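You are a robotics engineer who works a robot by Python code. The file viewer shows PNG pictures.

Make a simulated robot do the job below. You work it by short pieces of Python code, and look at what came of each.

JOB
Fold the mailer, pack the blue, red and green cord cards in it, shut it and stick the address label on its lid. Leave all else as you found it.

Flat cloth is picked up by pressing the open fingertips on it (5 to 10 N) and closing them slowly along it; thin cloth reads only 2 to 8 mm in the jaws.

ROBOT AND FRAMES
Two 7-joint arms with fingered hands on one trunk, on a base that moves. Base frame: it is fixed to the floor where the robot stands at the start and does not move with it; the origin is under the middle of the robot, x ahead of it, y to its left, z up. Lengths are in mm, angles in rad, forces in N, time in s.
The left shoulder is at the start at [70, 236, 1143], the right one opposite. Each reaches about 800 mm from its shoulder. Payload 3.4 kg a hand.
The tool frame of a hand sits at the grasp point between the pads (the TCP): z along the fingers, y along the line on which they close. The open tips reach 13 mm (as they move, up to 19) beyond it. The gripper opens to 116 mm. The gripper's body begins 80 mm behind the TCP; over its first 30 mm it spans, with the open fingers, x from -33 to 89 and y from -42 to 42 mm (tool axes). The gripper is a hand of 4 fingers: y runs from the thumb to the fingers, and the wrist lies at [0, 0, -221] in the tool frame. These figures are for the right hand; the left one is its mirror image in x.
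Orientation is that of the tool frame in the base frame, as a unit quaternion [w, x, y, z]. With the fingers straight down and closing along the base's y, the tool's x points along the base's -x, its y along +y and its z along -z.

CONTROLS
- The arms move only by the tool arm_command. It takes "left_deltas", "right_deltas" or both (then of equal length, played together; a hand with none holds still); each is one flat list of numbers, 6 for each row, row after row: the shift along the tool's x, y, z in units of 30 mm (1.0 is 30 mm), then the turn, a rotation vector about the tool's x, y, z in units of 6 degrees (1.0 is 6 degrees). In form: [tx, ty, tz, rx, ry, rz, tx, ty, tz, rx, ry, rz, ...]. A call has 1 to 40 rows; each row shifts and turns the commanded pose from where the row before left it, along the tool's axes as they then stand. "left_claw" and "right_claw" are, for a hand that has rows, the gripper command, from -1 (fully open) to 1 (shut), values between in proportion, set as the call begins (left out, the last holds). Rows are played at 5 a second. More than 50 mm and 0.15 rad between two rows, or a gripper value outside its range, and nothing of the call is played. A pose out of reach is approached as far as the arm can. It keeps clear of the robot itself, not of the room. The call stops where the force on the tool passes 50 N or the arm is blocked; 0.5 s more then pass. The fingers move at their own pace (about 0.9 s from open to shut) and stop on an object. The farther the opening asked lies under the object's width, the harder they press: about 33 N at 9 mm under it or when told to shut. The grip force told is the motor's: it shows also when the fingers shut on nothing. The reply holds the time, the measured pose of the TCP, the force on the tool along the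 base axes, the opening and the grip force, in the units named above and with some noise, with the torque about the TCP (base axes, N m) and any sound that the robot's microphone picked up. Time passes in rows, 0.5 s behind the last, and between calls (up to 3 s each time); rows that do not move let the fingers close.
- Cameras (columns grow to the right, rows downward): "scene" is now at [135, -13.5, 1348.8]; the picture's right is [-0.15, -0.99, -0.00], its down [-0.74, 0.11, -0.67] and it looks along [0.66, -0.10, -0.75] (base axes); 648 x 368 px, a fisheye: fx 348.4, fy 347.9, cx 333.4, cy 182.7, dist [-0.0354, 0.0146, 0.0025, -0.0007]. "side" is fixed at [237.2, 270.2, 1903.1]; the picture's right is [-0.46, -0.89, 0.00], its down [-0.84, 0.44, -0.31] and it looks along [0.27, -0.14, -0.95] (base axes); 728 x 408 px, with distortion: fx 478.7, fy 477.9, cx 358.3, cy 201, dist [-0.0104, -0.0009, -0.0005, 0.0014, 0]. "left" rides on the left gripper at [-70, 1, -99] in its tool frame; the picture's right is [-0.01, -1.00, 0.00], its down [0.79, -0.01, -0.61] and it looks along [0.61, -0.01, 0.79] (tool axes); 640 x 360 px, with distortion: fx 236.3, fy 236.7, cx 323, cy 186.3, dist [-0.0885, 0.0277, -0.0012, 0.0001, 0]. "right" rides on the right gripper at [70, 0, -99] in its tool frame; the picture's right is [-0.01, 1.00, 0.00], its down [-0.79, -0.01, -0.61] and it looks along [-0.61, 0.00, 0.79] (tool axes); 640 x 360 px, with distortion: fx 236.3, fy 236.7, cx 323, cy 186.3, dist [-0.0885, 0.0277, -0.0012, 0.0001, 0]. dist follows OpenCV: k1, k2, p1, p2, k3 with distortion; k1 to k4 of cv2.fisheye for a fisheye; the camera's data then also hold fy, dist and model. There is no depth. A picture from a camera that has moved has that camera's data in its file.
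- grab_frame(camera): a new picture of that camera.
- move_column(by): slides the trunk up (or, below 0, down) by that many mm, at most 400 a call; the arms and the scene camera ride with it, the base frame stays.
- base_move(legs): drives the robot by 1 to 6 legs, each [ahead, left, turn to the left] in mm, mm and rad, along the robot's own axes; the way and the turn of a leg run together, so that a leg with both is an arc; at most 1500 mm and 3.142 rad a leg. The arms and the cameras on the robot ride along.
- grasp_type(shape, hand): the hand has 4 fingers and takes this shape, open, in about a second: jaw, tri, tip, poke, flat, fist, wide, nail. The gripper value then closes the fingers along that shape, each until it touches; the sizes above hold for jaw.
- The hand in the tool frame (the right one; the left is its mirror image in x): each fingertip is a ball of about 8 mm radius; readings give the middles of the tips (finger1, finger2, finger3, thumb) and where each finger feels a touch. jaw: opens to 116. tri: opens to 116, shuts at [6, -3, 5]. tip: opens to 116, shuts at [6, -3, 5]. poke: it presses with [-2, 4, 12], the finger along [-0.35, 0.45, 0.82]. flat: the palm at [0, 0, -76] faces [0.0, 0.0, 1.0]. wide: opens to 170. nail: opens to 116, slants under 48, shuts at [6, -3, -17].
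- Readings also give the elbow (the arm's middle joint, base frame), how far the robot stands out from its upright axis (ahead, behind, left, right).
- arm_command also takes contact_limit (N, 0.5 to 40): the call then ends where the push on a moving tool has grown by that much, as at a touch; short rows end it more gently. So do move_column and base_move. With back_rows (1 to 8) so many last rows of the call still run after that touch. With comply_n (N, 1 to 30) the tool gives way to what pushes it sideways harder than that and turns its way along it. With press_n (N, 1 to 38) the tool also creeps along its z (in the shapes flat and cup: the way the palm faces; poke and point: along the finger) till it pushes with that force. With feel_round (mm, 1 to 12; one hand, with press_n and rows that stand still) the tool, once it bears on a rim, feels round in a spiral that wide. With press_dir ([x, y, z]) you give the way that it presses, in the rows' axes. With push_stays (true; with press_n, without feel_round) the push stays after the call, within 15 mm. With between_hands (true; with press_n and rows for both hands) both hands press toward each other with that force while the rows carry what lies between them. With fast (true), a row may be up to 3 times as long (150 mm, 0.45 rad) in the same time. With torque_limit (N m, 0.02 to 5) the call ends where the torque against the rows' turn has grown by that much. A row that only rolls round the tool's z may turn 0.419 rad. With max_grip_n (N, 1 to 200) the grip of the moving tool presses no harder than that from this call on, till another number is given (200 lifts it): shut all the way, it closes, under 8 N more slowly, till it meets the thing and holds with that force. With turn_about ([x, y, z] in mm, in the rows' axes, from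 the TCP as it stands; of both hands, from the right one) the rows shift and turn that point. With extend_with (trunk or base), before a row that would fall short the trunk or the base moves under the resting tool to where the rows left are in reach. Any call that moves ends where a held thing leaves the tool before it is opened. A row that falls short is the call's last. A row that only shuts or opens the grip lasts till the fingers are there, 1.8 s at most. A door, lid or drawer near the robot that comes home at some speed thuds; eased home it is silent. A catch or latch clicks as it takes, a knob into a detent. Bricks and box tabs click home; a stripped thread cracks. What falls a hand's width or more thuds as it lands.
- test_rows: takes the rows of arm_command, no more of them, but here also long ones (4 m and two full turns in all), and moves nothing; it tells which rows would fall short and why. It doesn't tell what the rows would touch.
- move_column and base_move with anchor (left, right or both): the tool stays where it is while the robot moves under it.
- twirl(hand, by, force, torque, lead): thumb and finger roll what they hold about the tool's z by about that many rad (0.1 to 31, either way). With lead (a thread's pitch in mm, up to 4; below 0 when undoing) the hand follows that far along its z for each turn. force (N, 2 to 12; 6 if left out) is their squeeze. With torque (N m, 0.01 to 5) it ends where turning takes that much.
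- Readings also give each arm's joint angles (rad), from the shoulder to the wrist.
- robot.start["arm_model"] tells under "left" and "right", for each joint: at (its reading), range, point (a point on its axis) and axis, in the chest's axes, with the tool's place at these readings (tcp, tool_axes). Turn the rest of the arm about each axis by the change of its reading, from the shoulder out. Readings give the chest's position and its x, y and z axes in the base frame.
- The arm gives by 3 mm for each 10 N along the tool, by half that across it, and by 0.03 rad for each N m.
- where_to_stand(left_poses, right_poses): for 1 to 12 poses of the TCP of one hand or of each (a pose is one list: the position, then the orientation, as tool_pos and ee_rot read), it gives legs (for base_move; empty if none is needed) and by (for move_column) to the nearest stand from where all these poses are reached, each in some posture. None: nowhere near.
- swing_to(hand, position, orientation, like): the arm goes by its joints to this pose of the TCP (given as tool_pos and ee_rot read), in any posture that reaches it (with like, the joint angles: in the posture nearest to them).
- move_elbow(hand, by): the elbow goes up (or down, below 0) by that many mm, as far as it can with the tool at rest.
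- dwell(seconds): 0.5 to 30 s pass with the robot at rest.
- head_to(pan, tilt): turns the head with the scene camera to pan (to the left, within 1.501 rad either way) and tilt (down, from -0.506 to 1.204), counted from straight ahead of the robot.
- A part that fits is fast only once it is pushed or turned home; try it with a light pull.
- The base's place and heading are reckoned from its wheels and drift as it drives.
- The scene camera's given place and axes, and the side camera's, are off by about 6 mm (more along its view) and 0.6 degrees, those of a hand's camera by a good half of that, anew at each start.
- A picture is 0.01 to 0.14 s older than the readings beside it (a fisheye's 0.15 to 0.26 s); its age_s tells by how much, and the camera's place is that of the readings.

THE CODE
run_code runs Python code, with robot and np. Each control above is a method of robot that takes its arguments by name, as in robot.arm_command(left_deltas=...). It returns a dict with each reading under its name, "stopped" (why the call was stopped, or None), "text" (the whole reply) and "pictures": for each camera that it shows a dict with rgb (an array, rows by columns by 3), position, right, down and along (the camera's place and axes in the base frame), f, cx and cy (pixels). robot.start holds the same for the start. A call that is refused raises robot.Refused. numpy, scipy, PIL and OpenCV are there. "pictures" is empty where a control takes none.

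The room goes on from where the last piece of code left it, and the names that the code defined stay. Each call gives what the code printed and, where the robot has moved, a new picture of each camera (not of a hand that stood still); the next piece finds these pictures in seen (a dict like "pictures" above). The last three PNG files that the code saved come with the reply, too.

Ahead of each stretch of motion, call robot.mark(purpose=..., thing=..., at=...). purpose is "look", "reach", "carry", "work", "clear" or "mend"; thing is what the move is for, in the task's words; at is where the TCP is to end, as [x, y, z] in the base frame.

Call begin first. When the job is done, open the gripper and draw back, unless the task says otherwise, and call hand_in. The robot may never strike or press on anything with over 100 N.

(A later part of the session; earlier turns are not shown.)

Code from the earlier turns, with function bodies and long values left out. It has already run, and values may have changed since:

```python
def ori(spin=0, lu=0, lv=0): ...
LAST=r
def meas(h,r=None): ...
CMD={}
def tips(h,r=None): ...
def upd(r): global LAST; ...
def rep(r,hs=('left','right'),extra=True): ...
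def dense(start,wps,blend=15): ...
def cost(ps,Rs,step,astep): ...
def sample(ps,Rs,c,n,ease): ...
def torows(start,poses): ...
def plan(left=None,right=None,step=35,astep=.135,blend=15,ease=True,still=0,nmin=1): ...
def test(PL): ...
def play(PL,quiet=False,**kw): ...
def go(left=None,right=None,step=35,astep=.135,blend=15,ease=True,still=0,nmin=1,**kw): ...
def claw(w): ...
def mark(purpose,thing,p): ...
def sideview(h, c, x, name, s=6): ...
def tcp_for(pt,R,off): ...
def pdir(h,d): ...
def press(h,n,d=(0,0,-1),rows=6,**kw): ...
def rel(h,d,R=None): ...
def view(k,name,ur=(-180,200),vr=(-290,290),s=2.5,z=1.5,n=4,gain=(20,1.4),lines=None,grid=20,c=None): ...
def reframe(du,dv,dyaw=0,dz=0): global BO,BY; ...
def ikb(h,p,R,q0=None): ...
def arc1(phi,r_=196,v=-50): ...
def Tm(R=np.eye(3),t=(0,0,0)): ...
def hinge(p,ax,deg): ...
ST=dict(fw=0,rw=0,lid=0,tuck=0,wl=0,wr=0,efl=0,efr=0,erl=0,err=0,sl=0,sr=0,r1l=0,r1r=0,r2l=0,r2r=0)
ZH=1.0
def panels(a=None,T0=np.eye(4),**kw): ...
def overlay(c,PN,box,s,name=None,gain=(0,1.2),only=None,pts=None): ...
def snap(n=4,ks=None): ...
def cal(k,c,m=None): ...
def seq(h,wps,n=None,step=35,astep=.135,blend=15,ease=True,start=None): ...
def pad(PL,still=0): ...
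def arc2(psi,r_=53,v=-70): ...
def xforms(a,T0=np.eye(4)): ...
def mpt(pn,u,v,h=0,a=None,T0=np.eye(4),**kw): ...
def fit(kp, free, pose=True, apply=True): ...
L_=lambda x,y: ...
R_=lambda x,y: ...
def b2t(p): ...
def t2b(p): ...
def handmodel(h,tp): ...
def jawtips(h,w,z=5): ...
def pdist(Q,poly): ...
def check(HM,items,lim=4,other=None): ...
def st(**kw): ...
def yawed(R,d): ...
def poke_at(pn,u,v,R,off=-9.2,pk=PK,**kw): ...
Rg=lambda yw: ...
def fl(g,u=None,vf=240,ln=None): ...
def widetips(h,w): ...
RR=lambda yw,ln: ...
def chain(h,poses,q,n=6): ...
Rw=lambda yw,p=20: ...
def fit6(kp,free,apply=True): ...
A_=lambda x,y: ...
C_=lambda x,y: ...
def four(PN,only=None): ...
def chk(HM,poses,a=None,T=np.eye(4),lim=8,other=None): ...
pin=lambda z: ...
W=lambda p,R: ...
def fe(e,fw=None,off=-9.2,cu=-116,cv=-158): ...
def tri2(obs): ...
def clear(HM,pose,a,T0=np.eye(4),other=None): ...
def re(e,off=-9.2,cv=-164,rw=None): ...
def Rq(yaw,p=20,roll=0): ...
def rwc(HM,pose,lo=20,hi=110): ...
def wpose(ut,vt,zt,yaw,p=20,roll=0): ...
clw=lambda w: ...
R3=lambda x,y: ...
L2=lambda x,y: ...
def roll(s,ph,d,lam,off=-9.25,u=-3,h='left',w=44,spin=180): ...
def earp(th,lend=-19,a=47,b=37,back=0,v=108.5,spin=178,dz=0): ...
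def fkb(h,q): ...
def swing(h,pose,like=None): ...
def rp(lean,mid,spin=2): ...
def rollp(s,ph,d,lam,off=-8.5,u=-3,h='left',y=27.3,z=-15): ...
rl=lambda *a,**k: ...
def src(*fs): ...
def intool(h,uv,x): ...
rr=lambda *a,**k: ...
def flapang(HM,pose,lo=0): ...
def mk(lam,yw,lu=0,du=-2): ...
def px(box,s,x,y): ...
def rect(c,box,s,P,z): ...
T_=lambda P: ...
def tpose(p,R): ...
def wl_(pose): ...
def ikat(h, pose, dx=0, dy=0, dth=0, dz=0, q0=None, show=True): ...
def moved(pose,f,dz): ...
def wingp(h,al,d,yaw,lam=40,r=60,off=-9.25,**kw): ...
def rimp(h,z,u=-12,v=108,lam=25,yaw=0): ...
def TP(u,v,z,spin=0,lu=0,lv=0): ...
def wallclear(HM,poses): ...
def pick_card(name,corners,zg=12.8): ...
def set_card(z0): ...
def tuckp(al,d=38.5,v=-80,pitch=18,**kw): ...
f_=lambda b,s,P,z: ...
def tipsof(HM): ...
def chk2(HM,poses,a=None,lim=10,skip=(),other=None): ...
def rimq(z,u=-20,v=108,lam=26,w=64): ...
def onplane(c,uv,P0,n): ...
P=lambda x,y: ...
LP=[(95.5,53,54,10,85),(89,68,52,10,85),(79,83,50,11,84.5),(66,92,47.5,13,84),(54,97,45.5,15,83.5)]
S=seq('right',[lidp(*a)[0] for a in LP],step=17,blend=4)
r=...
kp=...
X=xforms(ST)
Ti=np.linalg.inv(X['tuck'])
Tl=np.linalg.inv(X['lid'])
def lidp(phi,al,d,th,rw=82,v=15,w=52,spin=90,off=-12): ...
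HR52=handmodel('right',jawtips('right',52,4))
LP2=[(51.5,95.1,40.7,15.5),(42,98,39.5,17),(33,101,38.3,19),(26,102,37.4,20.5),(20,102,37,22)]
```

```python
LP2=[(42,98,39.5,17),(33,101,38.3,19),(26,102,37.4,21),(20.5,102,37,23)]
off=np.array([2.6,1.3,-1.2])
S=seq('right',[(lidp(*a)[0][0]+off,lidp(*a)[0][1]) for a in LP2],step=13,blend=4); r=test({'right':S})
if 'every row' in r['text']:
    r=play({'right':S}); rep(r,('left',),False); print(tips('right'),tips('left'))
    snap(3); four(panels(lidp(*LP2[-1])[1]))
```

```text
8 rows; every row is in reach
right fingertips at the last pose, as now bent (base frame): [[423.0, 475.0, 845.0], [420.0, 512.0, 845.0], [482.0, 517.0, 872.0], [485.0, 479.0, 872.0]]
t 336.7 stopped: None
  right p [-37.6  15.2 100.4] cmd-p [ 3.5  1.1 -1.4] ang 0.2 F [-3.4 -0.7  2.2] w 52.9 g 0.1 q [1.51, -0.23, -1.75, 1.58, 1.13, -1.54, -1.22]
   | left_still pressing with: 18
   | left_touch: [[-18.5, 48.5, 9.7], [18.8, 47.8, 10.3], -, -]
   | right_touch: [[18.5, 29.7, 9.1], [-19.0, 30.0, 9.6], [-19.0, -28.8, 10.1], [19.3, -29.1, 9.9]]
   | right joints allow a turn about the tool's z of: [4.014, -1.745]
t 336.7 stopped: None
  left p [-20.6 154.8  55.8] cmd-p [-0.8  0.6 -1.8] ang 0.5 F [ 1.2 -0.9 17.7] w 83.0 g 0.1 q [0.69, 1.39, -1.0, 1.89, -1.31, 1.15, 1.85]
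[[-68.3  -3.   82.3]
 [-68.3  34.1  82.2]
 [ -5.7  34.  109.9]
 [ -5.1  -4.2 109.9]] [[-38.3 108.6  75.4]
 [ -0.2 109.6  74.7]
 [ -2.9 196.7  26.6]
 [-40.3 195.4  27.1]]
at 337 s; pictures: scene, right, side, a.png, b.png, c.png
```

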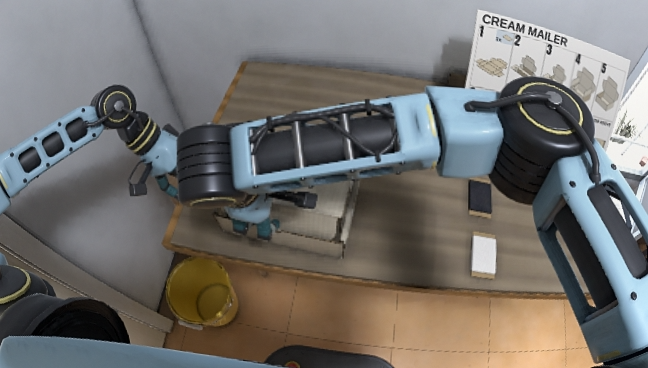

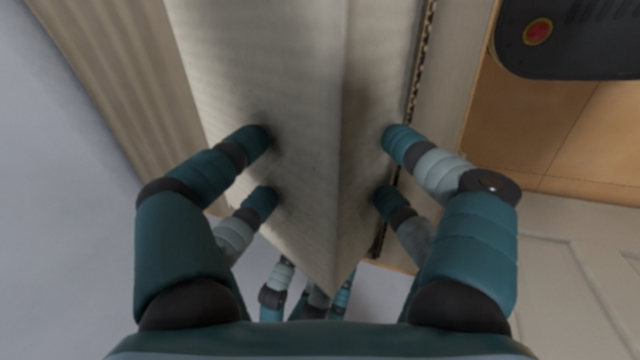

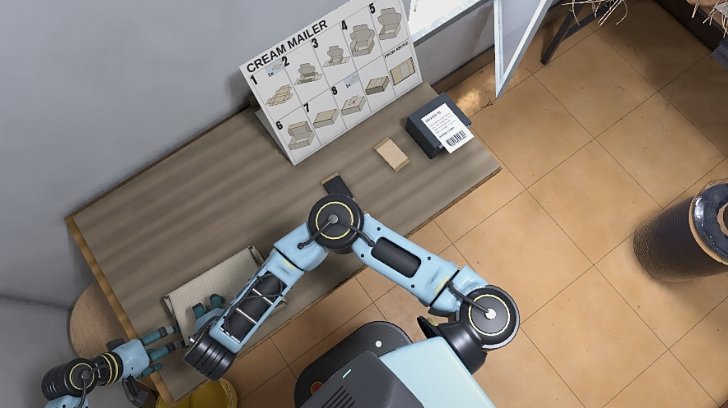

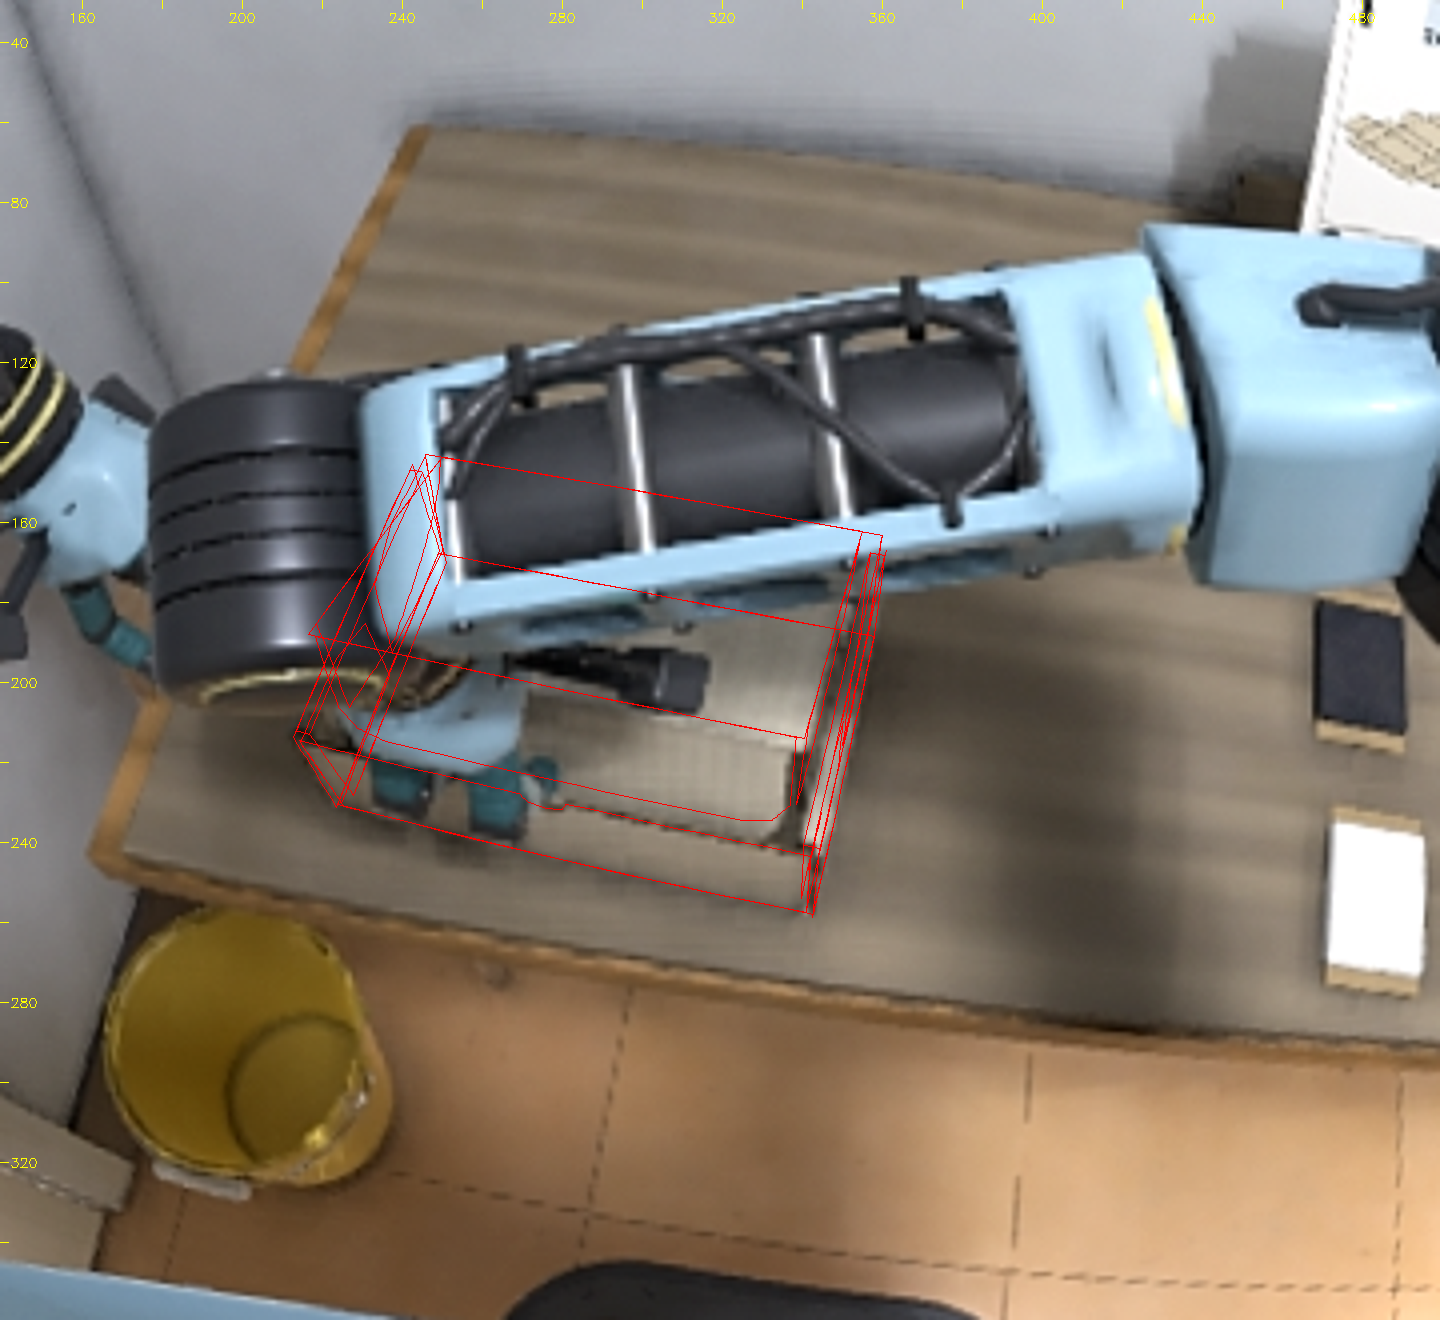

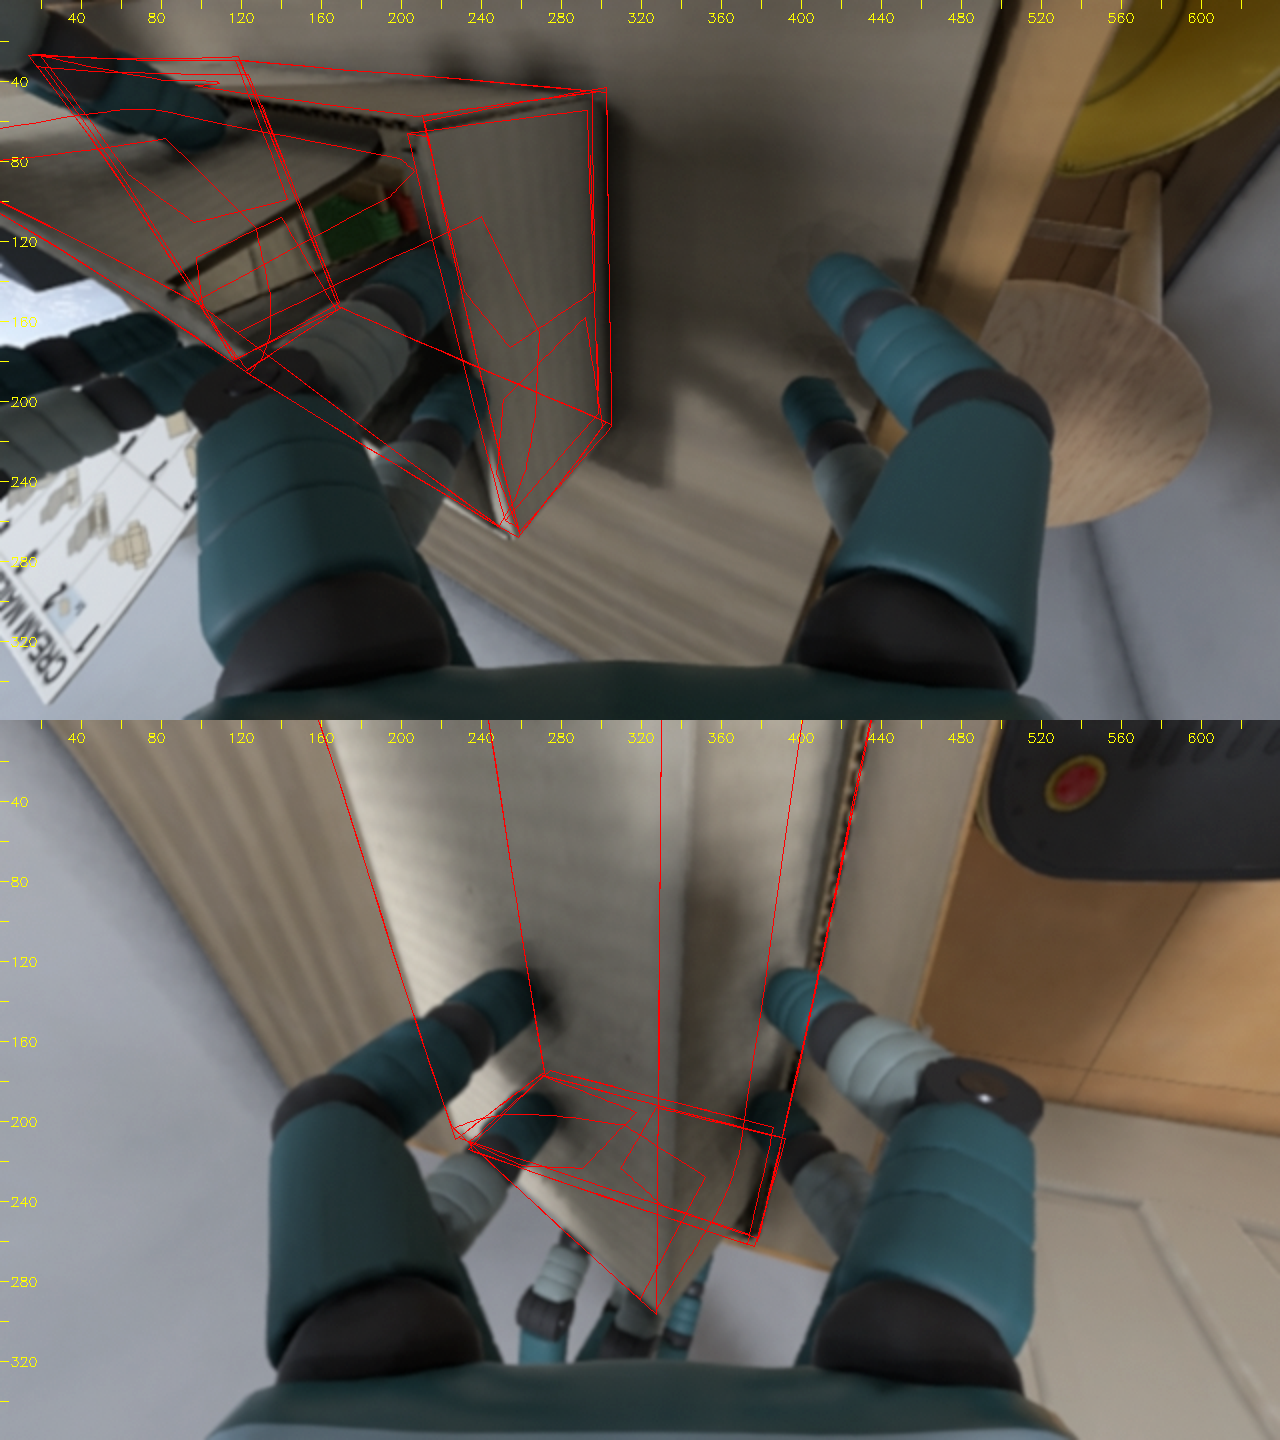

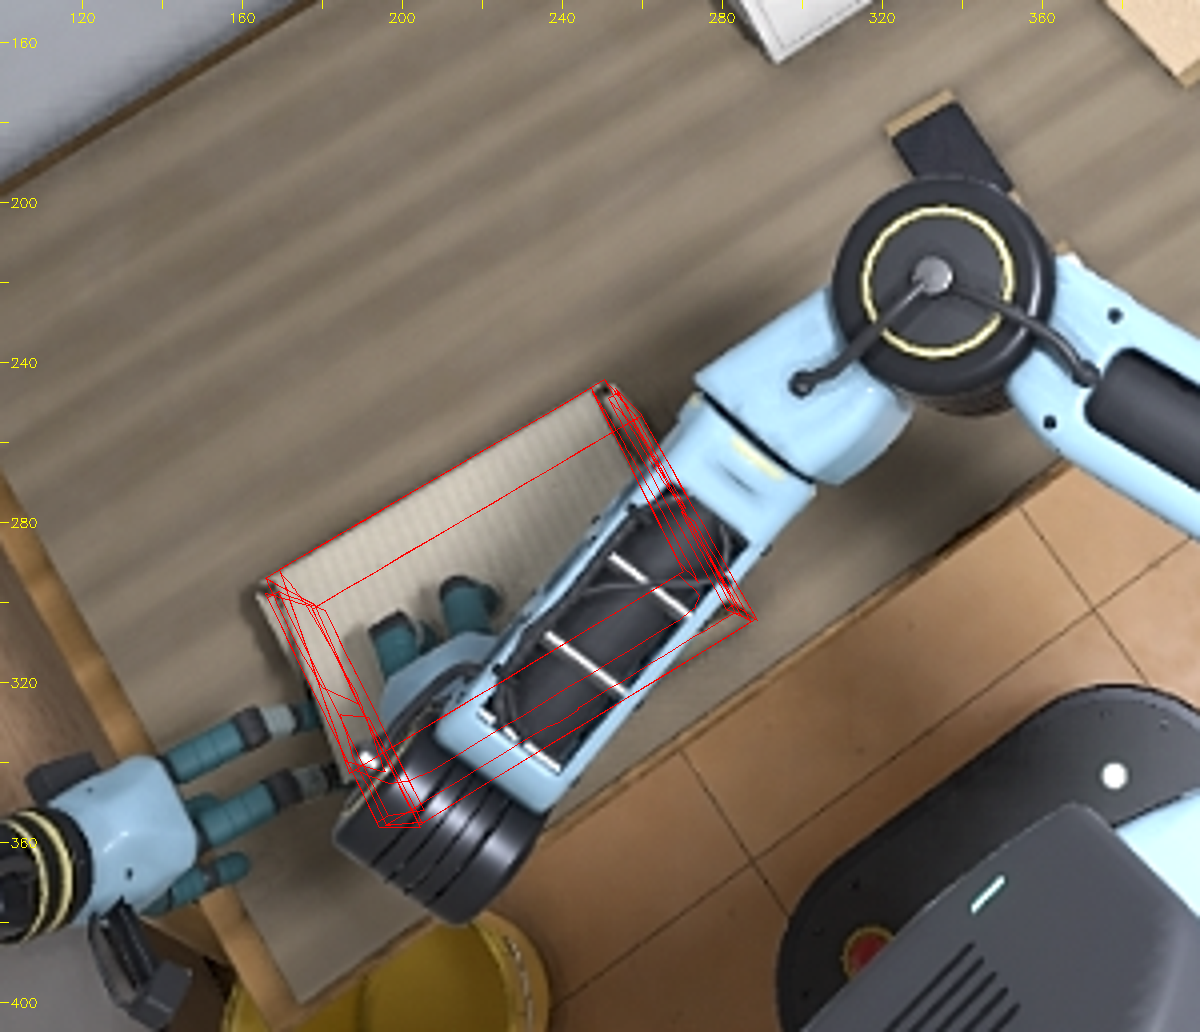

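```python
off=np.array([2.6,1.2,-1.0])
def rearp(u,z,th,v=15.2):
    R=ori(90,-th,0); return (tcp_for((u,v,z),R,(0,-34,4))+off,R)
FP=[(-7.5,106.5,19),(-10,101.5,14.5),(-13,94.5,8.5),(-16,87,2.5),(-18.3,80.5,-3)]
S=seq('right',[rearp(*a) for a in FP],step=7,astep=.07,blend=2); r=test({'right':S})
for s_ in S: print(np.round(np.array([(0,34,4),(0,-34,4)])@s_[1].T+s_[0]-off,1).tolist())
if 'every row' in r['text']:
    mark('work','mailer: press its lid home',S[-1][0])
    r=play({'right':S}); rep(r,('left',),False); print(tips('right'),tips('left'))
    snap(3); four(panels(rw=90,lid=90,tuck=90,wl=90,wr=90))
```

```text
8 rows; every row is in reach
right fingertips at the last pose, as now bent (base frame): [[401.0, 473.0, 846.0], [399.0, 511.0, 845.0], [468.0, 516.0, 843.0], [470.0, 478.0, 843.0]]
[[-68.8, 15.1, 83.6], [-5.4, 15.1, 108.2]]
[[-72.8, 15.2, 84.4], [-8.1, 15.2, 105.3]]
[[-76.3, 15.2, 84.5], [-10.3, 15.2, 100.8]]
[[-79.2, 15.2, 84.4], [-12.2, 15.2, 96.3]]
[[-81.8, 15.2, 84.3], [-14.2, 15.2, 91.4]]
[[-84.1, 15.2, 84.0], [-16.1, 15.2, 86.6]]
[[-85.5, 15.2, 84.0], [-17.5, 15.2, 82.6]]
[[-86.2, 15.2, 84.1], [-18.3, 15.2, 80.5]]
t 338.8 stopped: None
  right p [-51.6  16.   85.4] cmd-p [ 2.2  0.4 -0.1] ang 0.4 F [-0.4 -0.6  1.8] w 51.6 g 0.1 q [1.37, -0.19, -1.6, 1.34, 1.43, -1.54, -1.54]
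   | left_still pressing with: 18
   | left_touch: [[-19.6, 47.4, 9.4], [19.1, 49.3, 10.5], -, -]
   | right_touch: [-, -, [-18.5, -36.9, 12.4], -]
   | right joints allow a turn about the tool's z of: [4.712, -1.396]
t 338.8 stopped: None
  left p [-20.6 155.4  56.5] cmd-p [-0.7 -0.  -2.5] ang 0.5 F [ 1.5  0.5 18.3] w 83.1 g 0.0 q [0.69, 1.39, -1.0, 1.89, -1.31, 1.15, 1.85]
[[-86.   -3.2  81.9]
 [-84.   34.7  81.9]
 [-18.7  34.7  80. ]
 [-18.   -0.8  80. ]] [[-38.3 109.2  76.1]
 [ -0.9 109.3  76.4]
 [ -2.9 197.4  27.3]
 [-40.4 196.   27.8]]
at 339 s; pictures: scene, right, side, a.png, b.png, c.png
```

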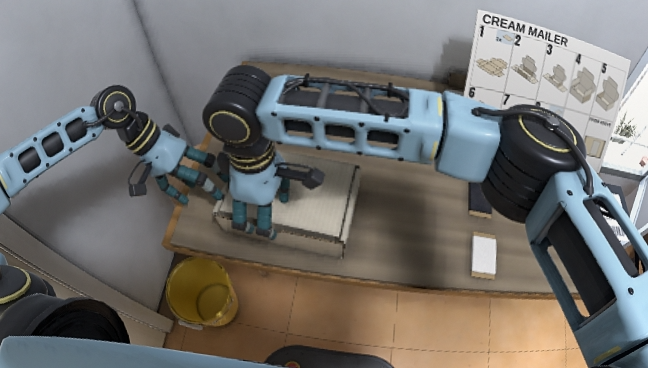

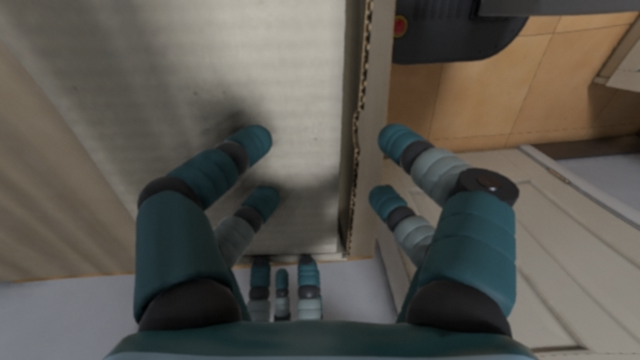

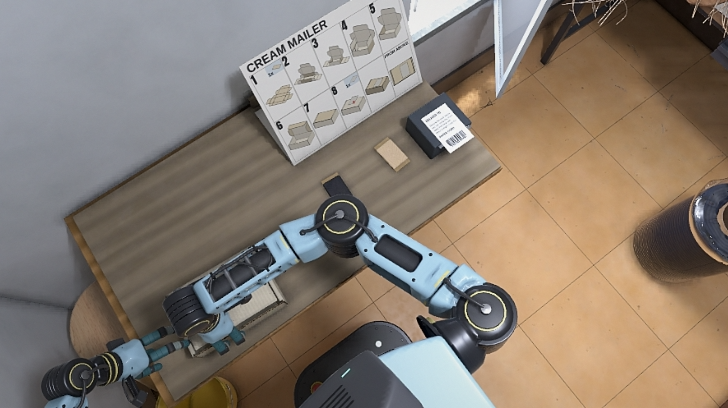

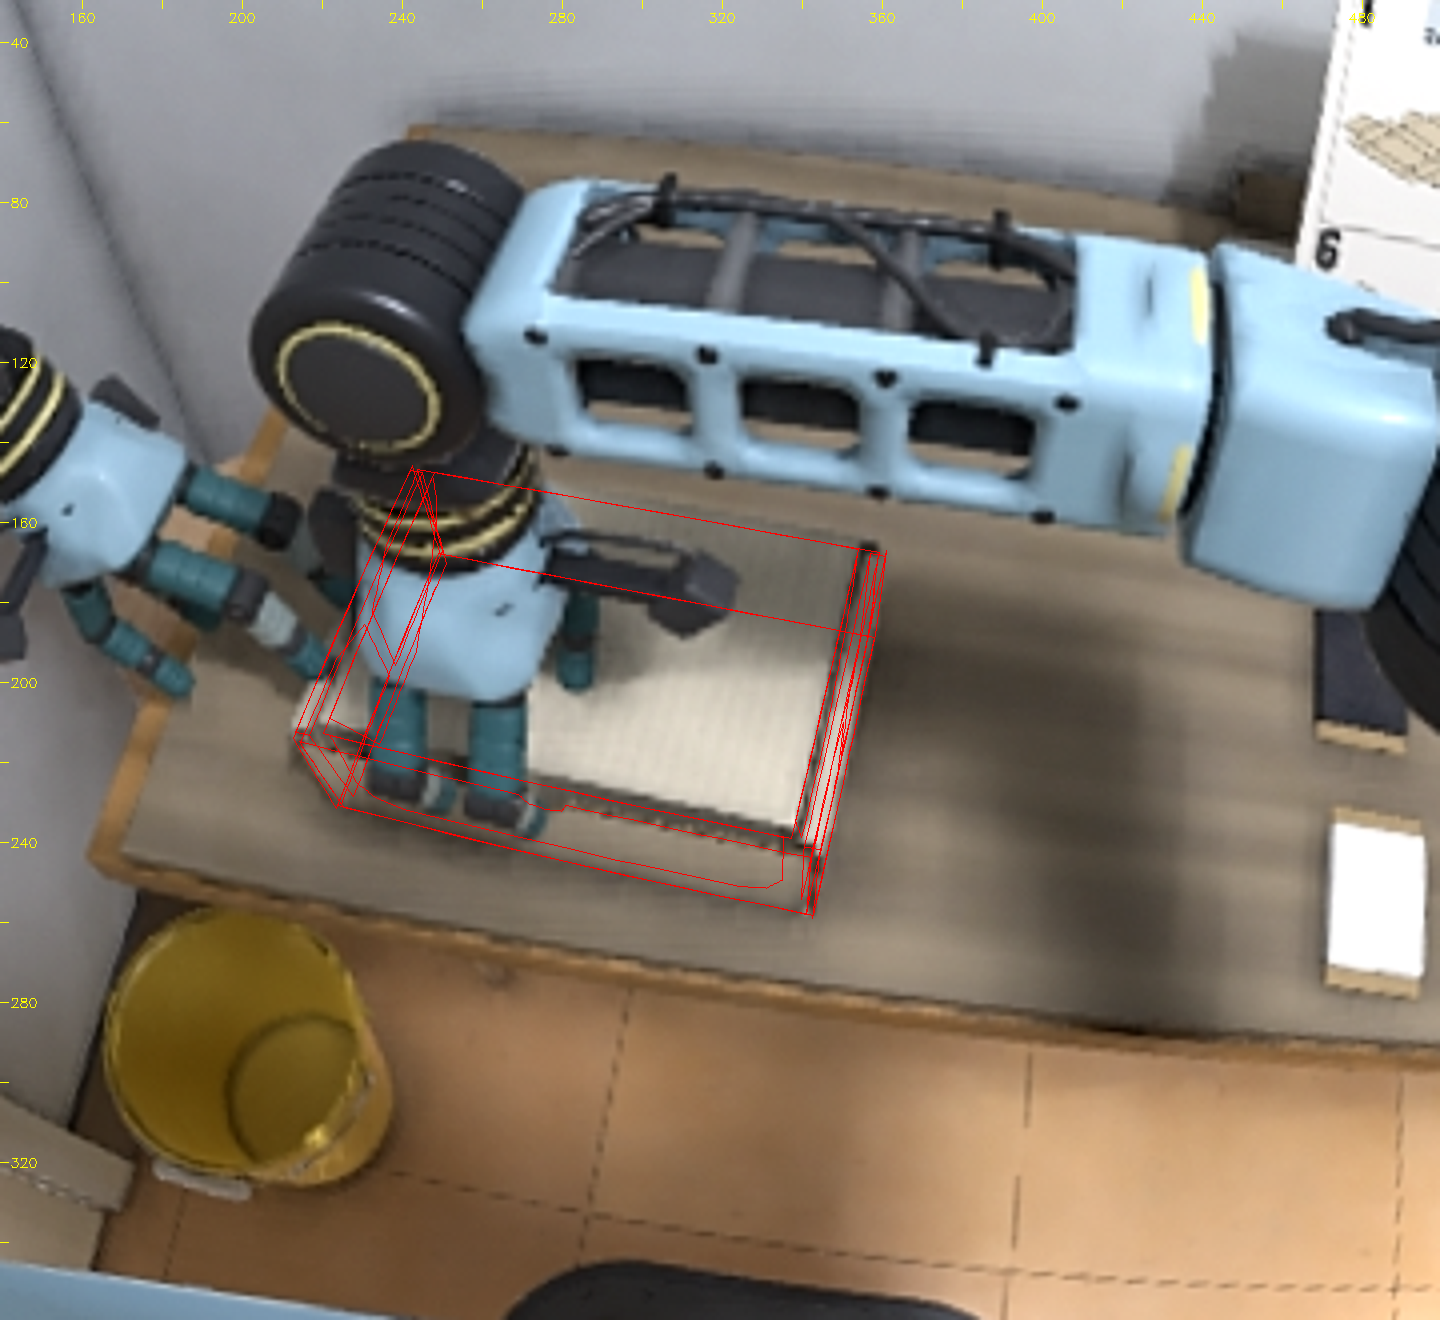

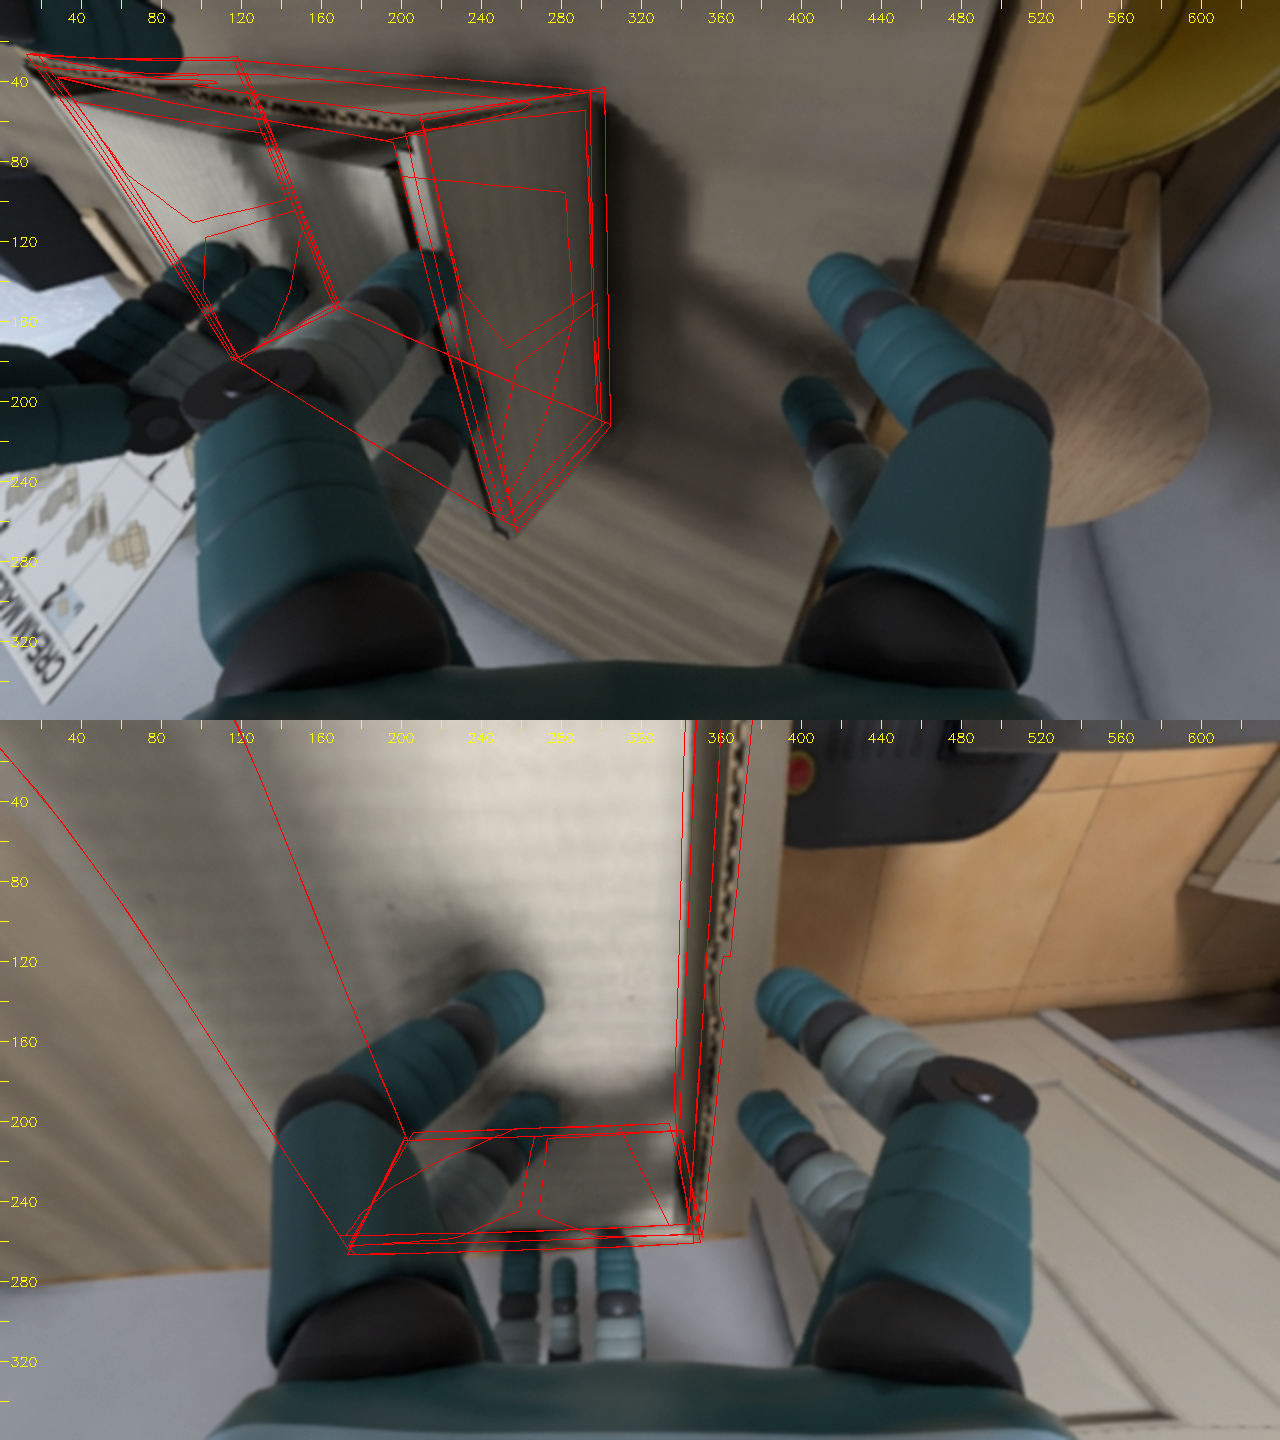

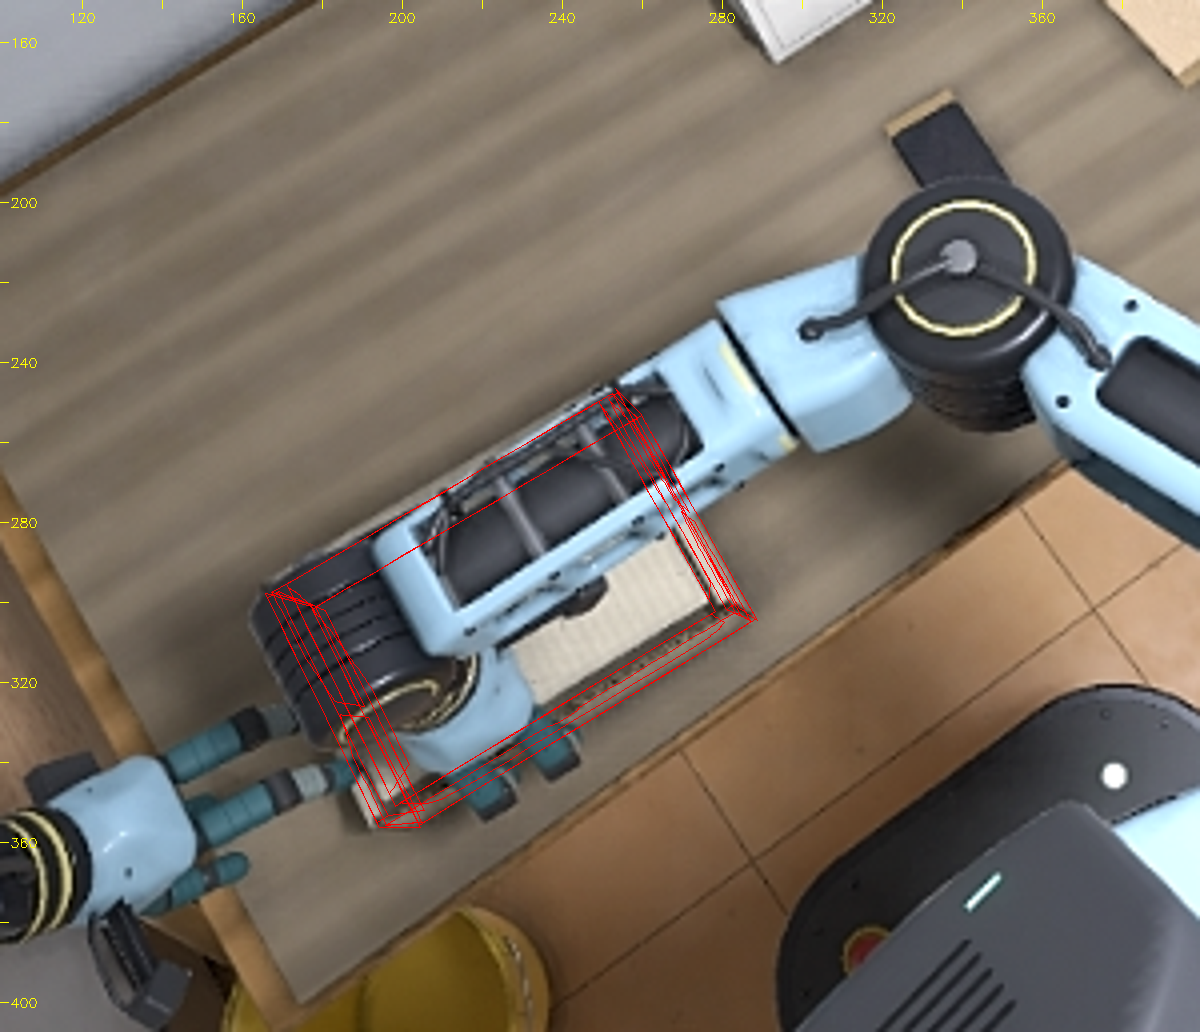

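```python
p,R=CMD['right']
S=[(p,R)]*3+[(p+[-2,0,0],R),(p+[-4.5,0,0],R),(p+[-7,0,0],R),(p+[-7,0,0],R),(p+[-7,0,0],R)]
r=play({'right':S},press_n=8,press_dir=pdir('right',(0,0,-1))); rep(r,('left',),False); print(tips('right'),tips('left'))
snap(3); four(panels(rw=90,lid=91,tuck=90,wl=90,wr=90))
```

```text
t 341.0 stopped: None
  right p [-56.3  16.5  82.2] cmd-p [-0.2 -0.1  3.1] ang 0.8 F [ 2.3 -0.5  6.5] w 53.1 g 0.0 q [1.36, -0.19, -1.61, 1.36, 1.41, -1.52, -1.52]
   | left_mean force: [-0.01, 0.51, 17.37]
   | left_still pressing with: 18
   | left_touch: [[-18.8, 48.4, 9.9], [19.2, 48.7, 9.7], -, -]
   | right_mean force: [2.22, -0.33, 7.36]
   | right_touch: [-, -, [-18.3, -41.3, 12.5], -]
   | right joints allow a turn about the tool's z of: [4.712, -1.396]
t 341.0 stopped: None
  left p [-20.5 155.4  56.5] cmd-p [-0.8 -0.  -2.5] ang 0.5 F [-0.3  0.4 16.8] w 83.1 g 0.1 q [0.69, 1.39, -1.0, 1.89, -1.31, 1.15, 1.84]
[[-90.7  -2.7  78.3]
 [-88.6  35.2  78.4]
 [-18.7  35.   75.5]
 [-22.7  -0.5  77. ]] [[-38.2 109.2  76.1]
 [ -0.8 109.3  76.4]
 [ -2.8 197.3  27.3]
 [-40.3 196.   27.8]]
at 341 s; pictures: scene, right, side, a.png, b.png, c.png
```

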